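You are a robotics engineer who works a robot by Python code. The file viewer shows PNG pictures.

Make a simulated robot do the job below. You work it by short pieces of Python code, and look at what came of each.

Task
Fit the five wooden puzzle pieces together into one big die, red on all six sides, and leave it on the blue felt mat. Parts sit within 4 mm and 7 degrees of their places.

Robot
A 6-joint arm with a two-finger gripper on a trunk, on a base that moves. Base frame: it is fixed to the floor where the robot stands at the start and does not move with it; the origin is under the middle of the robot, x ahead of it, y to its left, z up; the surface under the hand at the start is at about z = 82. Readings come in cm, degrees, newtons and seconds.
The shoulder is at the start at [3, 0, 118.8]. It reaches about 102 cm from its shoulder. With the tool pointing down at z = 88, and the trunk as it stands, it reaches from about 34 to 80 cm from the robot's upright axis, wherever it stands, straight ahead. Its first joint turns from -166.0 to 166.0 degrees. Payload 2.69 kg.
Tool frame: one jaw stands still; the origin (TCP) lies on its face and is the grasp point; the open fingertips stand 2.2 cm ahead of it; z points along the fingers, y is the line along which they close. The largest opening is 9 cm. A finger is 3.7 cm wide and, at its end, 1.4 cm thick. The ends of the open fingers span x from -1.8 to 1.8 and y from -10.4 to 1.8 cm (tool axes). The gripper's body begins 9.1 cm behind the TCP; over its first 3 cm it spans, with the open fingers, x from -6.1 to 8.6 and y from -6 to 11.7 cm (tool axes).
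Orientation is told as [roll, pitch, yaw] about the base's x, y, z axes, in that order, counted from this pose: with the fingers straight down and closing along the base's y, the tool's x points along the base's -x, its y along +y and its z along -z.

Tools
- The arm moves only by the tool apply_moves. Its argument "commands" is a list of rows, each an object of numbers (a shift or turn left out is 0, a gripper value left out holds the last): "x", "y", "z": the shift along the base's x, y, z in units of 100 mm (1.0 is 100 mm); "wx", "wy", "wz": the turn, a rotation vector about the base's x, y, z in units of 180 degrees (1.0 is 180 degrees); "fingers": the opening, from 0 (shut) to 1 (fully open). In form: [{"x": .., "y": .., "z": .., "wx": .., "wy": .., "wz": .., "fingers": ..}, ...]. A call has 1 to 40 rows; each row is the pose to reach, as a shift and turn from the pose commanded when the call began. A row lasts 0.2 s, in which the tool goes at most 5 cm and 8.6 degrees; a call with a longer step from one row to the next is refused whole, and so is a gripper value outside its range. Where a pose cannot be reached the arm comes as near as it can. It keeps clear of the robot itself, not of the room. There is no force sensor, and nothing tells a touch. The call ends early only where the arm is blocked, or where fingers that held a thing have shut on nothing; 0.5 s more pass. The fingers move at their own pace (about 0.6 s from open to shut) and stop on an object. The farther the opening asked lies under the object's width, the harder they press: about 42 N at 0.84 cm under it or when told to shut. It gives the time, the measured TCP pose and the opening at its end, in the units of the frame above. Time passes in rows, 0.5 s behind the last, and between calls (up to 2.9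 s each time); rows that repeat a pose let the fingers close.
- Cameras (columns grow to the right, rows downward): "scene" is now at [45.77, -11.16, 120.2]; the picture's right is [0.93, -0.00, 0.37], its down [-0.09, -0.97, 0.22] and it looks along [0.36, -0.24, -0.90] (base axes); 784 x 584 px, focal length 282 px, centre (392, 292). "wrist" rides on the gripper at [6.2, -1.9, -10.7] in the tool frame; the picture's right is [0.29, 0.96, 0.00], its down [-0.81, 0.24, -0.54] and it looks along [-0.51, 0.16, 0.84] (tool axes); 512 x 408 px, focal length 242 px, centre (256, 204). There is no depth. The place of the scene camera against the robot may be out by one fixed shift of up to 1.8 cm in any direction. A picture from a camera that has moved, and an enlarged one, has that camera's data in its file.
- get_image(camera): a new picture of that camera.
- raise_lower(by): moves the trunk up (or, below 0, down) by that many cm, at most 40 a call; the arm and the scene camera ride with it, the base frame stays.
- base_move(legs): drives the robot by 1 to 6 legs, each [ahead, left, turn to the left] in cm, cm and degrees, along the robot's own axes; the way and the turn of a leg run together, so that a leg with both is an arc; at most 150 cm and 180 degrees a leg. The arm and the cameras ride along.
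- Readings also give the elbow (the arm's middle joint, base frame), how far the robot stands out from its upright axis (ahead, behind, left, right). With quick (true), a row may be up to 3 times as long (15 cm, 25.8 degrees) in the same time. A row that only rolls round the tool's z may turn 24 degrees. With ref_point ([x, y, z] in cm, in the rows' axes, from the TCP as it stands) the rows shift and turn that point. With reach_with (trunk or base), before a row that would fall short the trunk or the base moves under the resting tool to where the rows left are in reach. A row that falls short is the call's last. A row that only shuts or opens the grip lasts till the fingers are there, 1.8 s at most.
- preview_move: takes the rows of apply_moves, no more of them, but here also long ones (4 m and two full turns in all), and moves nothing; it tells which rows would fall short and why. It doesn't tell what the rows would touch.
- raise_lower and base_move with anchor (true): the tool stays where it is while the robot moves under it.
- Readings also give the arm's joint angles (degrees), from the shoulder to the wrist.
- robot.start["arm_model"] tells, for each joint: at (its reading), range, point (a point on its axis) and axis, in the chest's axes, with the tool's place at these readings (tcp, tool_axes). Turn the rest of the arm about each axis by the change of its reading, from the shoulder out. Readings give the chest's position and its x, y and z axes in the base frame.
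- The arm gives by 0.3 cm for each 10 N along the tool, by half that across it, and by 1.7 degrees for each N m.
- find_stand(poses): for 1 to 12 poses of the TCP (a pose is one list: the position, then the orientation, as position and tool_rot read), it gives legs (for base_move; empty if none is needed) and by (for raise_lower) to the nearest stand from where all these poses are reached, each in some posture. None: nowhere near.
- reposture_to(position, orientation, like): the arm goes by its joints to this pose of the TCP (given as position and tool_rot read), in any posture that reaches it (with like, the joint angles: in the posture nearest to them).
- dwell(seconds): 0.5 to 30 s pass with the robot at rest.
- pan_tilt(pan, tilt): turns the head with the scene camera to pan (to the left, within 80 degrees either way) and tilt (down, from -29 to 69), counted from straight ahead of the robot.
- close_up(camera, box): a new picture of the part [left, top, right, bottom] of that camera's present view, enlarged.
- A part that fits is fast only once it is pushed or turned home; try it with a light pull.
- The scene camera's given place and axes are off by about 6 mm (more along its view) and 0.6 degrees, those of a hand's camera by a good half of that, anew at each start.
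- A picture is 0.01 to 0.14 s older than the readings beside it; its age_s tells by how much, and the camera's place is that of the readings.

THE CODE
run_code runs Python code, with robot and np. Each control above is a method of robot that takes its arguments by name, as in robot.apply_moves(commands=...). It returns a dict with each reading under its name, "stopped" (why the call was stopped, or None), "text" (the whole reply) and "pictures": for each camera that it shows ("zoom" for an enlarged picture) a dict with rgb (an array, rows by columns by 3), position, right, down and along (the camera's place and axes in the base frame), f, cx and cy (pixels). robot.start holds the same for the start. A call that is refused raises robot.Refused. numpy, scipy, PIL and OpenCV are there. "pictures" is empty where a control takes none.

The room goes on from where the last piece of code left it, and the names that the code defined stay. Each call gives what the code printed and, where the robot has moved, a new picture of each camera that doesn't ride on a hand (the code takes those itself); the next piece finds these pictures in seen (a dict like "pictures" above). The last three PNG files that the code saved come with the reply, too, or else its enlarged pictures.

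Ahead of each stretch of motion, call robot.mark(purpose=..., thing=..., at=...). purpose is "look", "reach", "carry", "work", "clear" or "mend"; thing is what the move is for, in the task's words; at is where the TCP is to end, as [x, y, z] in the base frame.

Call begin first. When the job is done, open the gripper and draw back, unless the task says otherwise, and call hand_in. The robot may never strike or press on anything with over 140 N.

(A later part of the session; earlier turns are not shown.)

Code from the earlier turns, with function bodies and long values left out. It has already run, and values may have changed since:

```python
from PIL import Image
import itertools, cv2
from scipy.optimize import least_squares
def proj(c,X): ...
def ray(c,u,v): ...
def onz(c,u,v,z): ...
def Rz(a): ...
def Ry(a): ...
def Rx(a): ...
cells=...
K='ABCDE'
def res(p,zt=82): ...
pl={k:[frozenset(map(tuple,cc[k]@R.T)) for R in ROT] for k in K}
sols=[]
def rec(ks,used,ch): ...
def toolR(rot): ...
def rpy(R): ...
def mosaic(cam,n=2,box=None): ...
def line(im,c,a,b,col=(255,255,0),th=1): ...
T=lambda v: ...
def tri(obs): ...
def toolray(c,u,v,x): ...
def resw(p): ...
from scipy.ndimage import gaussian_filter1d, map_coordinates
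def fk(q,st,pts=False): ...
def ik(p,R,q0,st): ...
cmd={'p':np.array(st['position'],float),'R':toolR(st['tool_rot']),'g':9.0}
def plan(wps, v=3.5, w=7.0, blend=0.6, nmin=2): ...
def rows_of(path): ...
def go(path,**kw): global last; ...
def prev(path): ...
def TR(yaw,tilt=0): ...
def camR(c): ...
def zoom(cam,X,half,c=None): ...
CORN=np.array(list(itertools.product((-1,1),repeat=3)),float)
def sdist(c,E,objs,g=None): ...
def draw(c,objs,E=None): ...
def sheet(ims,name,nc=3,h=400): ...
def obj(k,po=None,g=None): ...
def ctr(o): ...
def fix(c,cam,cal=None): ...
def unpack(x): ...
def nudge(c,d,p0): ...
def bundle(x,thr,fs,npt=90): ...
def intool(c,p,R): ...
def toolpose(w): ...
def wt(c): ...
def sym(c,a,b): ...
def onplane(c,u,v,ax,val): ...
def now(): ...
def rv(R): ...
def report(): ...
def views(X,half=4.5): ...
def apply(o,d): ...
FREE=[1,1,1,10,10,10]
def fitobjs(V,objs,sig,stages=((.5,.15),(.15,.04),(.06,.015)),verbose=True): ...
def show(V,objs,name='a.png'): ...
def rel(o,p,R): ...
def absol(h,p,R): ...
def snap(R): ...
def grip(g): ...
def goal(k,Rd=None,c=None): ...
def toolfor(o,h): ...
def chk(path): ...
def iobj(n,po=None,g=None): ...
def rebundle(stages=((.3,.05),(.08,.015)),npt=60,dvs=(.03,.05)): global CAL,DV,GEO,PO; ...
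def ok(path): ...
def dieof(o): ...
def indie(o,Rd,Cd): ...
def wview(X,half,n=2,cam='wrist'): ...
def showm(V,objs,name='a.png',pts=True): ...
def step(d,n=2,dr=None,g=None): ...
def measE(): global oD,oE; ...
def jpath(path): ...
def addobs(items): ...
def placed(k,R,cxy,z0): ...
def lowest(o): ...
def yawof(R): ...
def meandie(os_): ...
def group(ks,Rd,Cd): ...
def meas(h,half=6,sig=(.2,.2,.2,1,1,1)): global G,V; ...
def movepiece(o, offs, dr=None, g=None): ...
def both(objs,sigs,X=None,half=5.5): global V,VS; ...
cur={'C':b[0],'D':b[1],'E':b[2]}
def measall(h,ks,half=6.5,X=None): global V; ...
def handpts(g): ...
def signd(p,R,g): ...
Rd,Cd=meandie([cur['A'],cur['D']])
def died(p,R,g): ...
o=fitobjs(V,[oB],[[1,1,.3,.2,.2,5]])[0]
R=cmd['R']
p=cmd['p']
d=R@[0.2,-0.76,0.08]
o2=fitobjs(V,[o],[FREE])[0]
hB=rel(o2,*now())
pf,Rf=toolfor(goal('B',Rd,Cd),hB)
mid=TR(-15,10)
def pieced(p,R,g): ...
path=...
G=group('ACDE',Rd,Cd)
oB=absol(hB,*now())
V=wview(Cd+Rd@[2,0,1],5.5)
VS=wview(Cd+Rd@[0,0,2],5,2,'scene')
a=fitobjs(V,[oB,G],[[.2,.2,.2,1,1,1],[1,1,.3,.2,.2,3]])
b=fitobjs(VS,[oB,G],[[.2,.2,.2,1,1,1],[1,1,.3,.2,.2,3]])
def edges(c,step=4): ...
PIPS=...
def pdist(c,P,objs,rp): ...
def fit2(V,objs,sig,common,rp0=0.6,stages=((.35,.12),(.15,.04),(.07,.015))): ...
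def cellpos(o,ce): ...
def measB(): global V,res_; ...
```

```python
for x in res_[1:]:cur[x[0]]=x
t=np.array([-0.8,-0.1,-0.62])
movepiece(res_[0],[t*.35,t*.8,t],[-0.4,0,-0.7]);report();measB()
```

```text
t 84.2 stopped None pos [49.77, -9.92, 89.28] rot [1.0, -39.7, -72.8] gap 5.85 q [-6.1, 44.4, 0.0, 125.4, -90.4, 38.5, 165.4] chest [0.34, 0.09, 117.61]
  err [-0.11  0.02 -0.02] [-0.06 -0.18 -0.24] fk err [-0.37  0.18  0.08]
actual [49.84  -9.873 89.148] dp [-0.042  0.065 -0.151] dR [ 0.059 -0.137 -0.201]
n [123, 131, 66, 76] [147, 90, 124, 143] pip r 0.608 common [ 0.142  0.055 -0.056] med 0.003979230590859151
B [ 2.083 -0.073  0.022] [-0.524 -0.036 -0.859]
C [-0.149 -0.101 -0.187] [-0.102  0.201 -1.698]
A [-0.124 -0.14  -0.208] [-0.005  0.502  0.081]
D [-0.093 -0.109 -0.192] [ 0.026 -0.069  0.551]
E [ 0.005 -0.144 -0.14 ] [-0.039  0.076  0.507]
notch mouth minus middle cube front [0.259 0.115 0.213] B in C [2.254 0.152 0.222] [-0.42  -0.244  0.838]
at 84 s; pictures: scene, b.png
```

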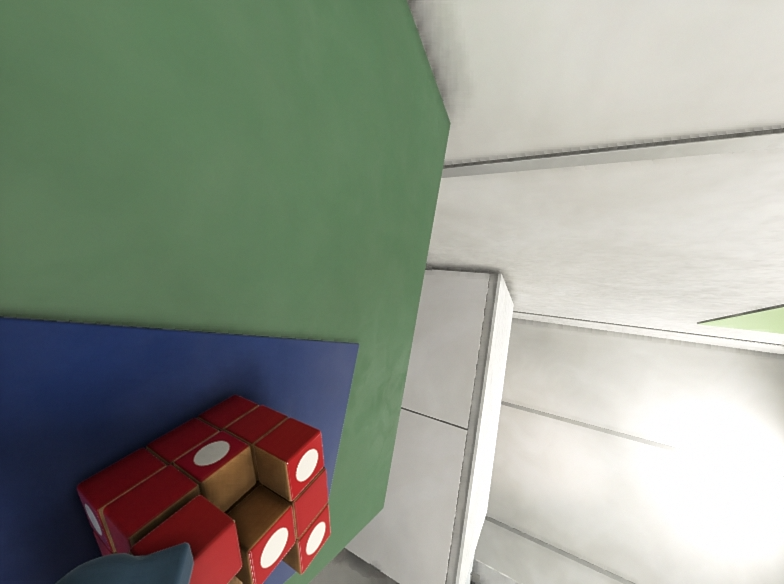

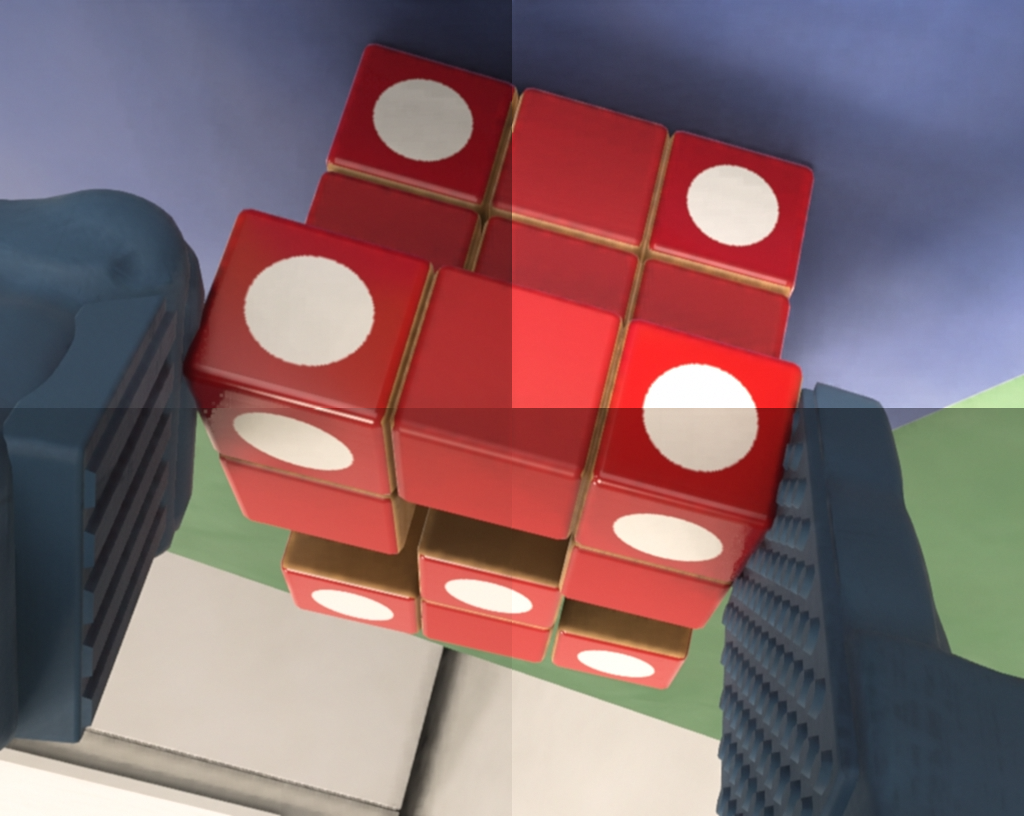

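```python
for x in res_[1:]:cur[x[0]]=x
movepiece(res_[0],[[-0.1,-0.11,0.02]]);measB()
```

```text
t 84.7 stopped None pos [49.81, -9.9, 89.29] rot [1.0, -39.7, -72.8] gap 5.83 q [-6.1, 44.4, 0.0, 125.2, -90.2, 38.5, 165.2] chest [0.33, 0.1, 117.61]
  err [-0.21  0.1  -0.03] [-0.06 -0.18 -0.24] fk err [-0.37  0.26  0.11]
n [120, 137, 58, 81] [148, 93, 118, 141] pip r 0.608 common [-0.041  0.14  -0.025] med 0.003842469104167171
B [ 2.219 -0.171 -0.013] [-0.528  0.057 -0.841]
C [ 0.013 -0.108 -0.206] [-0.126  0.268 -1.654]
A [ 0.005 -0.149 -0.237] [0.06  0.584 0.016]
D [ 0.049 -0.111 -0.229] [ 0.008 -0.145  0.558]
E [ 0.172 -0.148 -0.155] [-0.022  0.129  0.504]
notch mouth minus middle cube front [0.231 0.021 0.202] B in C [2.229 0.055 0.21 ] [-0.401 -0.218  0.812]
at 85 s; pictures: scene, b.png
```

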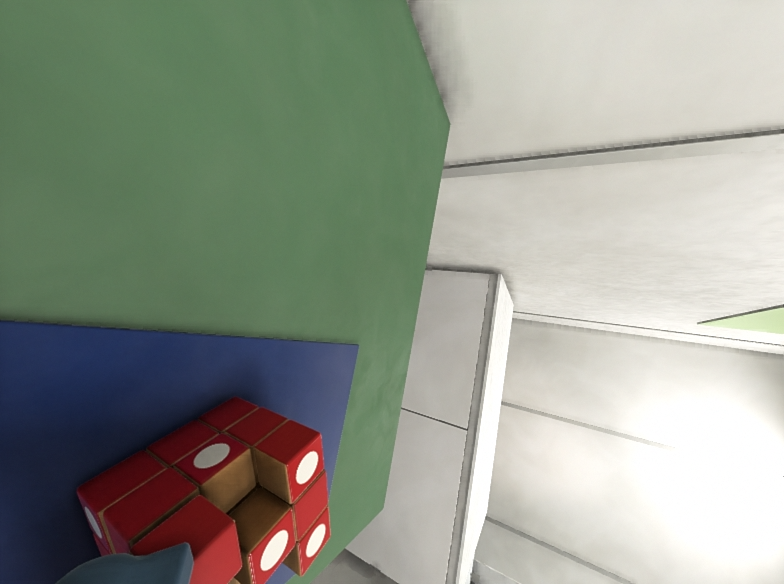

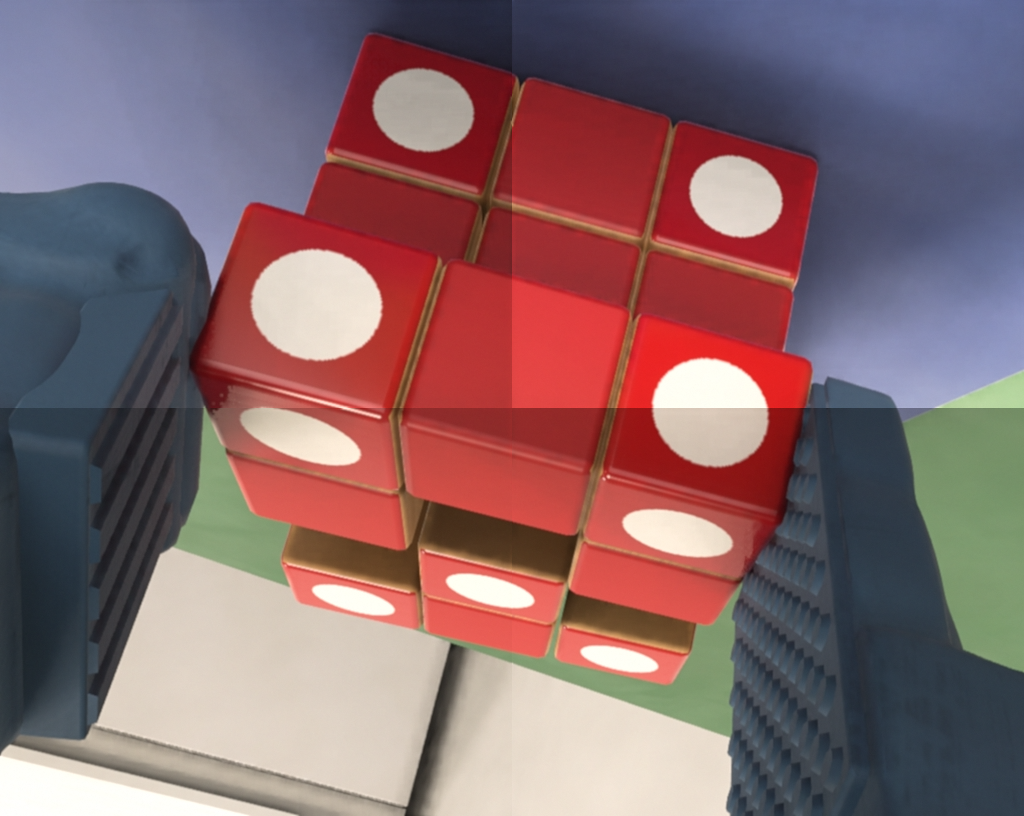

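```python
for x in res_[1:]:cur[x[0]]=x
movepiece(res_[0],[[-0.18,-0.01,0.02],[-0.4,-0.01,0.04],[-0.62,-0.01,0.05]]);measB()
```

```text
t 85.6 stopped None pos [50.23, -10.55, 89.32] rot [1.0, -39.6, -72.9] gap 5.91 q [-5.3, 44.4, 0.0, 124.8, -90.5, 38.3, 164.5] chest [0.33, 0.09, 117.61]
  err [ 0.    0.03 -0.05] [ 0.03 -0.15 -0.34] fk err [-0.27  0.29  0.12]
n [125, 128, 74, 79] [133, 60, 138, 151] pip r 0.607 common [-0.099 -0.132  0.184] med 0.0034806391543617354
B [ 1.455 -0.094  0.234] [-0.593 -0.07  -1.047]
C [-0.073  0.019 -0.019] [-0.232  0.182 -2.327]
A [-0.108  0.009 -0.055] [-0.007  0.493 -0.152]
D [-0.045  0.002 -0.053] [-0.065 -0.167  0.127]
E [0.08  0.015 0.042] [-0.09   0.147  0.393]
notch mouth minus middle cube front [-0.433  0.     0.252] B in C [1.566 0.026 0.26 ] [-0.359 -0.262  1.279]
at 86 s; pictures: scene, b.png
```

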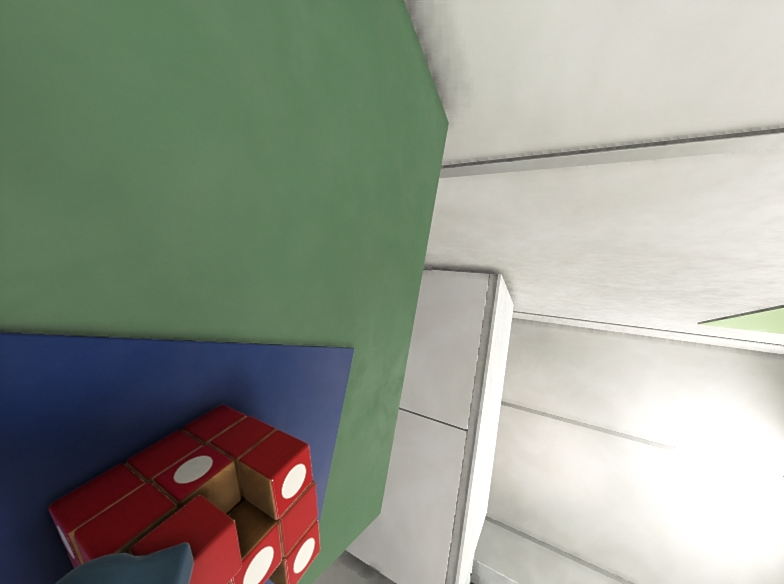

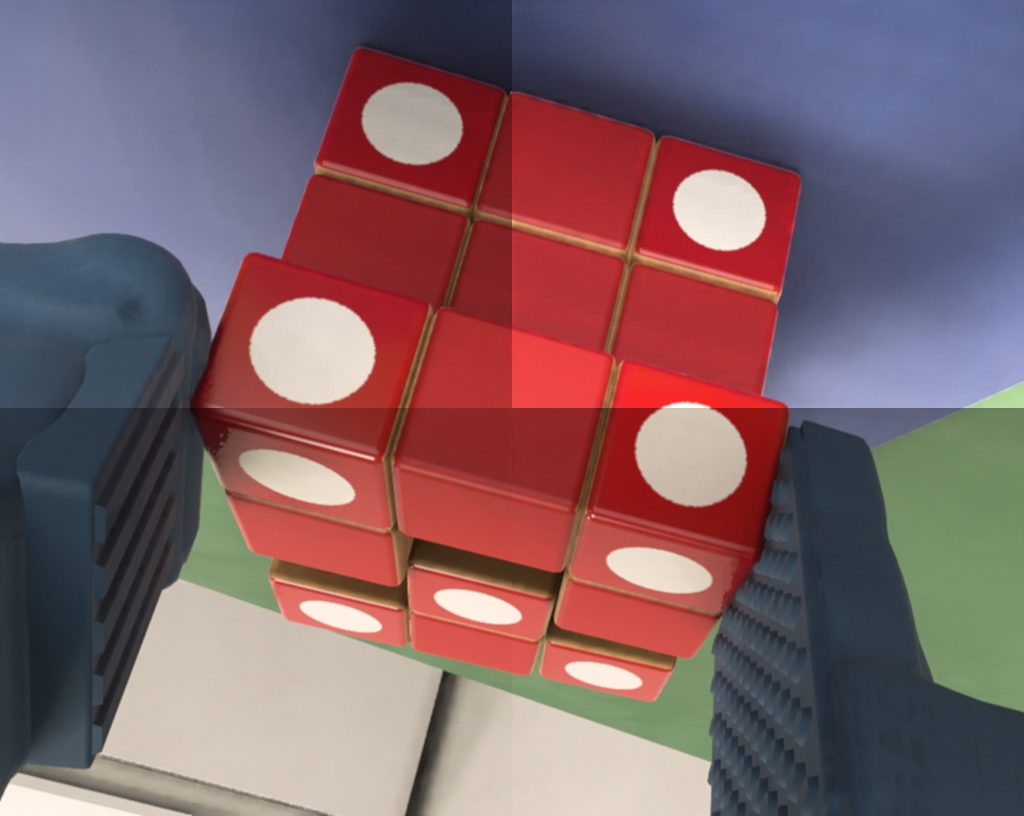

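```python
for x in res_[1:]:cur[x[0]]=x
movepiece(res_[0],[[-0.3,0.04,0],[-0.7,0.07,-0.02],[-1.1,0.09,-0.04],[-1.38,0.1,-0.06]],[0.4,0,0.8]);measB()
```

```text
t 86.8 stopped None pos [50.43, -11.78, 89.01] rot [0.2, -39.6, -71.3] gap 5.91 q [-3.4, 44.8, 0.0, 124.3, -92.4, 37.8, 163.4] chest [0.34, 0.07, 117.61]
  err [-0.12  0.11 -0.28] [-0.03  0.06 -0.05] fk err [-0.19  0.26 -0.03]
n [121, 127, 76, 74] [107, 59, 151, 161] pip r 0.609 common [ 0.097 -0.016 -0.166] med 0.003329421346586449
B [ 0.043 -0.14  -0.132] [ 0.206 -0.129 -0.015]
C [-0.129 -0.119 -0.17 ] [-0.205  0.257 -0.91 ]
A [-0.138 -0.072 -0.231] [0.013 0.612 0.166]
D [-0.106 -0.078 -0.224] [ 0.042 -0.197  0.76 ]
E [ 0.038 -0.042 -0.129] [-0.034  0.254  0.515]
notch mouth minus middle cube front [-1.816  0.008  0.038] B in C [0.184 0.01  0.044] [ 0.411 -0.384  0.894]
at 87 s; pictures: scene, b.png
```

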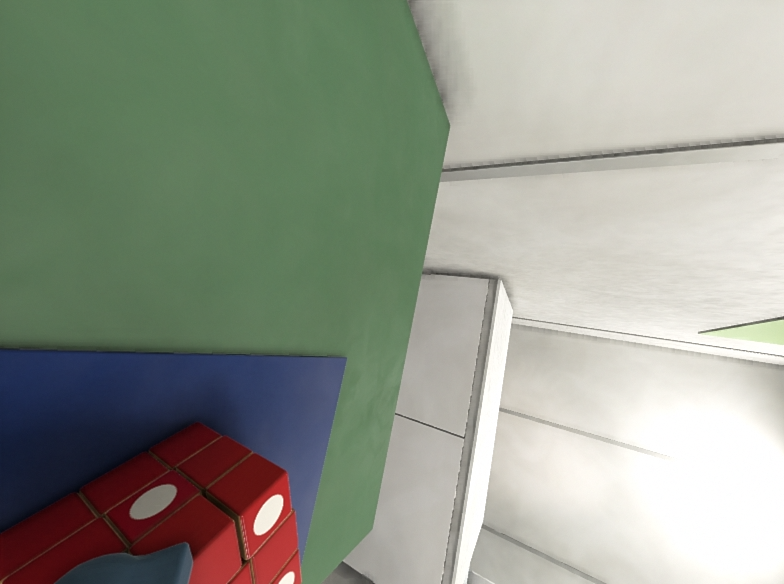

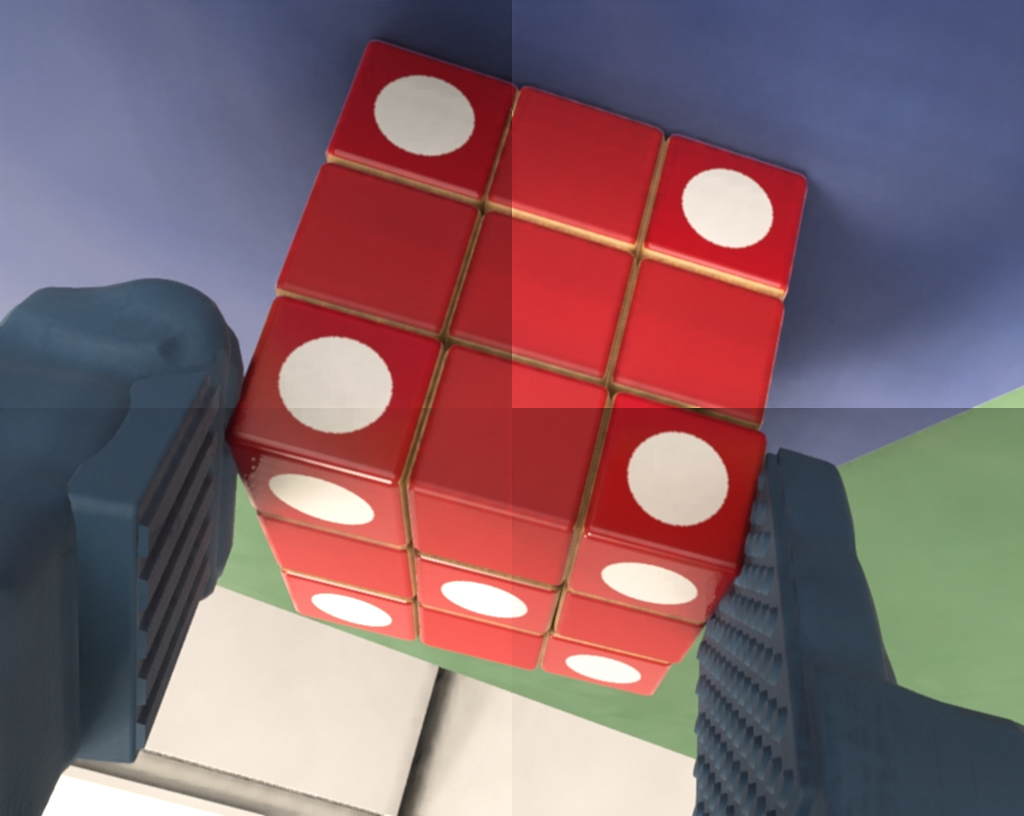

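```python
for x in res_[1:]:cur[x[0]]=x
movepiece(res_[0],[[-0.16,0.03,0.02]]);measB()
dd=indie(res_[0],*dieof(res_[1]))[0];assert np.abs(dd).max()<0.2
robot.mark(purpose='clear',thing='finished die',at=(cmd['p']+Rd@[3,-0.6,10]).tolist())
grip(7.8);measB()
```

```text
t 87.2 stopped None pos [50.51, -11.77, 89.08] rot [0.2, -39.6, -71.3] gap 5.91 q [-3.3, 44.7, 0.0, 124.4, -92.5, 37.8, 163.3] chest [0.33, 0.08, 117.61]
  err [-0.06  0.28 -0.23] [-0.03  0.06 -0.05] fk err [-0.26  0.34  0.01]
n [121, 128, 88, 80] [99, 59, 157, 163] pip r 0.608 common [0.036 0.136 0.135] med 0.0035201653833728274
B [ 0.046 -0.201  0.083] [ 0.079 -0.068 -0.013]
C [-0.034 -0.193 -0.047] [-0.188  0.212 -0.85 ]
A [-0.012 -0.15  -0.094] [-0.033  0.625  0.116]
D [ 0.022 -0.166 -0.088] [-0.063 -0.197  0.733]
E [ 0.17  -0.12   0.019] [-0.051  0.307  0.38 ]
notch mouth minus middle cube front [-1.908  0.019  0.132] B in C [0.091 0.019 0.135] [ 0.268 -0.279  0.837]
t 88.0 stopped None pos [50.53, -11.8, 89.06] rot [0.2, -39.6, -71.3] gap 7.75 q [-3.2, 44.7, 0.0, 124.3, -92.4, 37.8, 163.1] chest [0.33, 0.08, 117.61]
  err [-0.04  0.25 -0.25] [-0.03  0.06 -0.05] fk err [-0.21  0.26  0.03]
n [122, 128, 101, 85] [105, 59, 149, 164] pip r 0.609 common [0.033 0.127 0.127] med 0.003247875601134718
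B [ 0.058 -0.156 -0.074] [ 0.506  0.372 -0.076]
C [-0.03  -0.186 -0.048] [-0.182  0.21  -0.787]
A [-0.018 -0.146 -0.1  ] [-0.005  0.727  0.073]
D [ 0.004 -0.154 -0.104] [-0.039 -0.149  0.678]
E [ 0.163 -0.12   0.012] [-0.075  0.278  0.443]
notch mouth minus middle cube front [-1.901  0.057 -0.009] B in C [ 0.098  0.056 -0.021] [0.687 0.166 0.713]
at 88 s; pictures: scene, b.png
```

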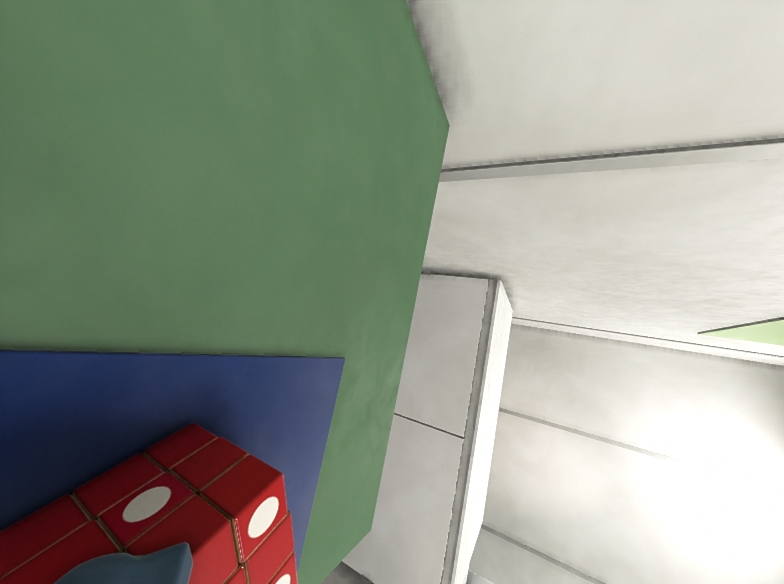

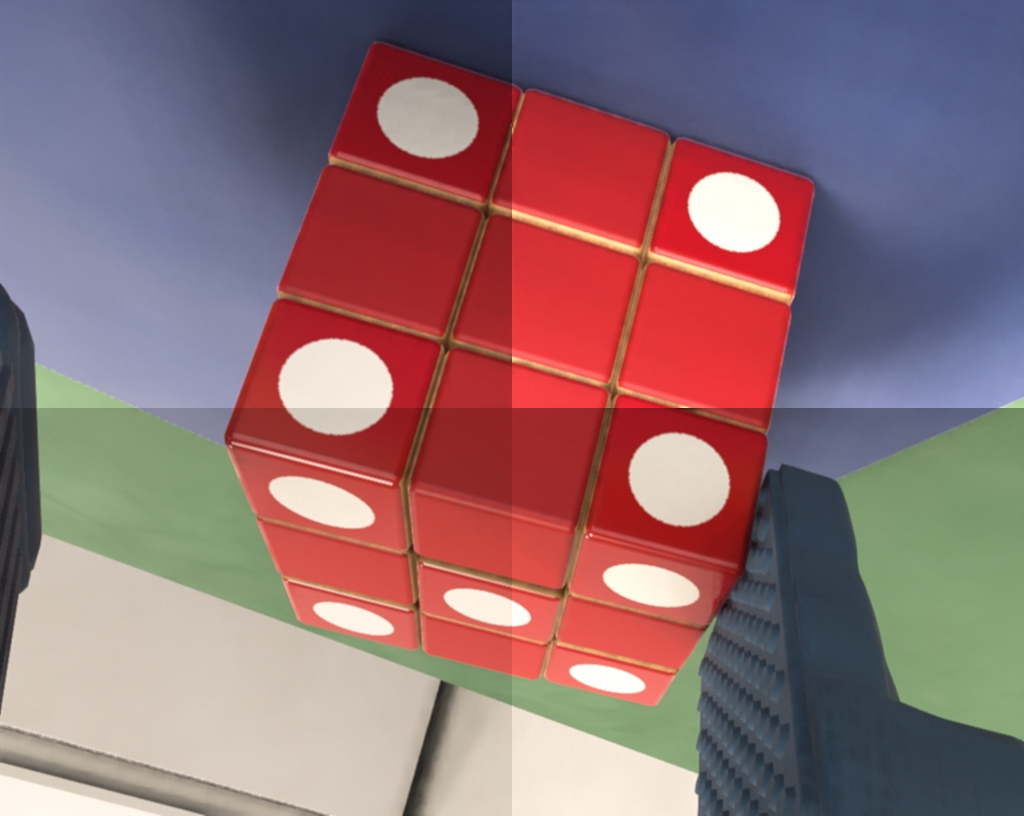

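```python
for x in res_:cur[x[0]]=x
end=cmd['p']+Rd@[3.5,8,11]
robot.mark(purpose='clear',thing='finished die',at=end.tolist())
path=plan([(cmd['p']+Rd@[0.1,-0.65,0.3],None,8.4,0.8),(cmd['p']+Rd@[2.2,-0.8,4.0],None,9.0,2.0),(end,TR(-71.3,-20),9.0)],blend=.35)
jpath(path);go(ok(path))
V=wview(Cd,5.5)
res_=fit2(V,[cur[k] for k in K],[[.15,.15,.06,.5,.5,1.5]]*5,[1]*5)
Rm,Cm=meandie(res_);print('die centre',Cm,'yaw',yawof(Rm))
for x in res_:print(x[0],*indie(x,Rm,Cm))
z=zoom('wrist',Cd,6);z2=zoom('scene',Cd,6);show([('wrist',z,None),('scene',z2,None)],[],'a.png')
Image.fromarray(robot.get_image(camera='wrist')['pictures']['wrist']['rgb']).save('c.png')
```

```text
max step [ 4.  6.  4. 13.  5. 17.] end [  6.  19. 136. -49.  24. 110.] min pitch 24.0
8 3.37 5.84 every row is in reach
t 90.0 stopped None pos [41.63, -11.1, 100.12] rot [0.2, -20.3, -71.1] gap 8.73 q [5.3, 18.4, 0.0, 136.7, -50.0, 24.3, 111.9] chest [0.26, -0.03, 117.64]
  err [-0.24  0.2  -0.19] [-0.22 -0.27  0.27] fk err [-0.38  0.26  0.03]
n [116, 130, 61, 117] [142, 91, 95, 149] pip r 0.608 common [ 0.019 -0.175 -0.072] med 0.00393109108877799
die centre [ 48.701 -15.735  85.142] yaw 108.69720341264164
A [-0.012  0.004 -0.041] [ 0.098  0.513 -0.16 ]
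B [ 0.031  0.001 -0.007] [ 0.79   0.201 -0.166]
C [-0.112 -0.024  0.001] [-0.027  0.24  -0.685]
D [-0.009 -0.028 -0.032] [ 0.051 -0.043  0.441]
E [0.102 0.048 0.08 ] [-0.134  0.223  0.569]
at 90 s; pictures: scene, a.png, c.png
```

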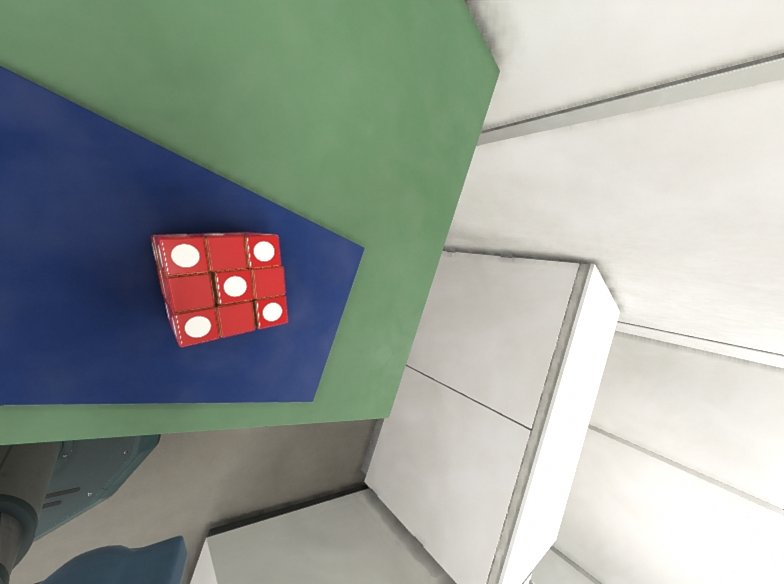

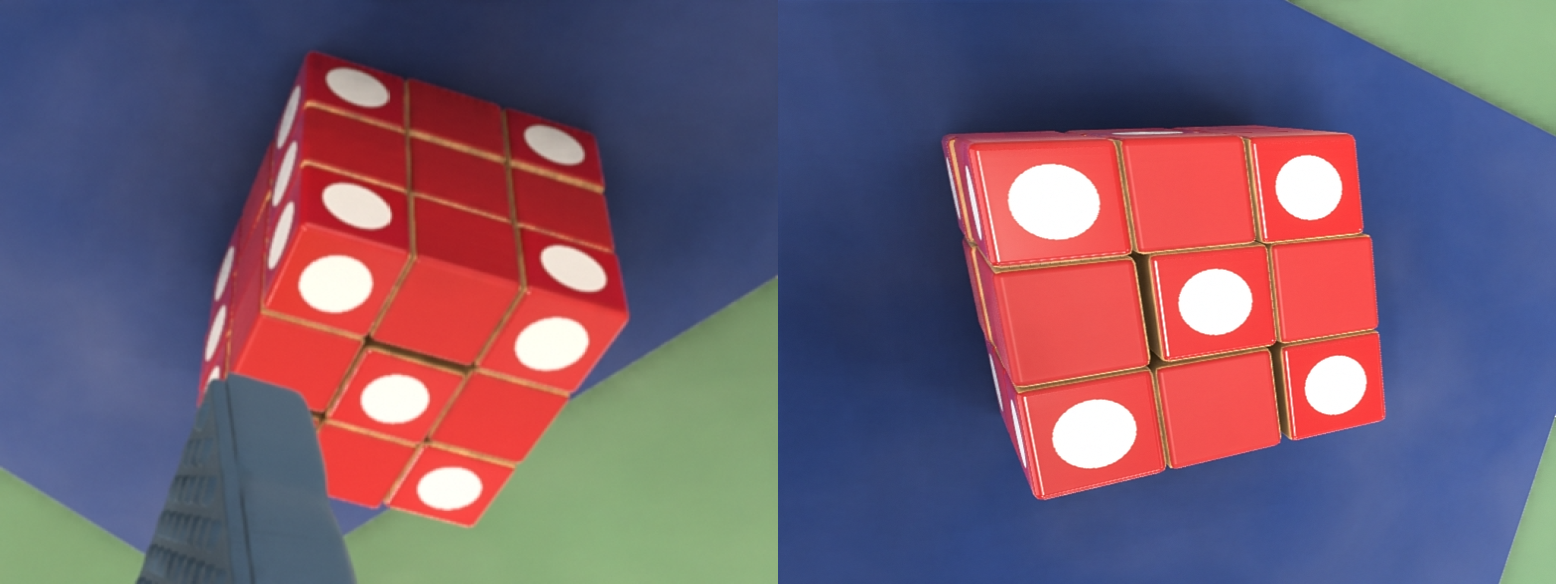

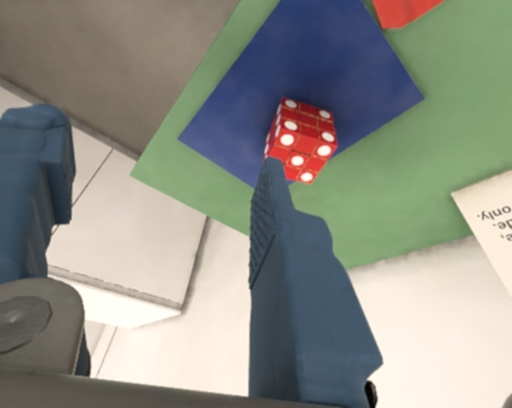

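Request:
hand_in()

```text
Handed in.
```

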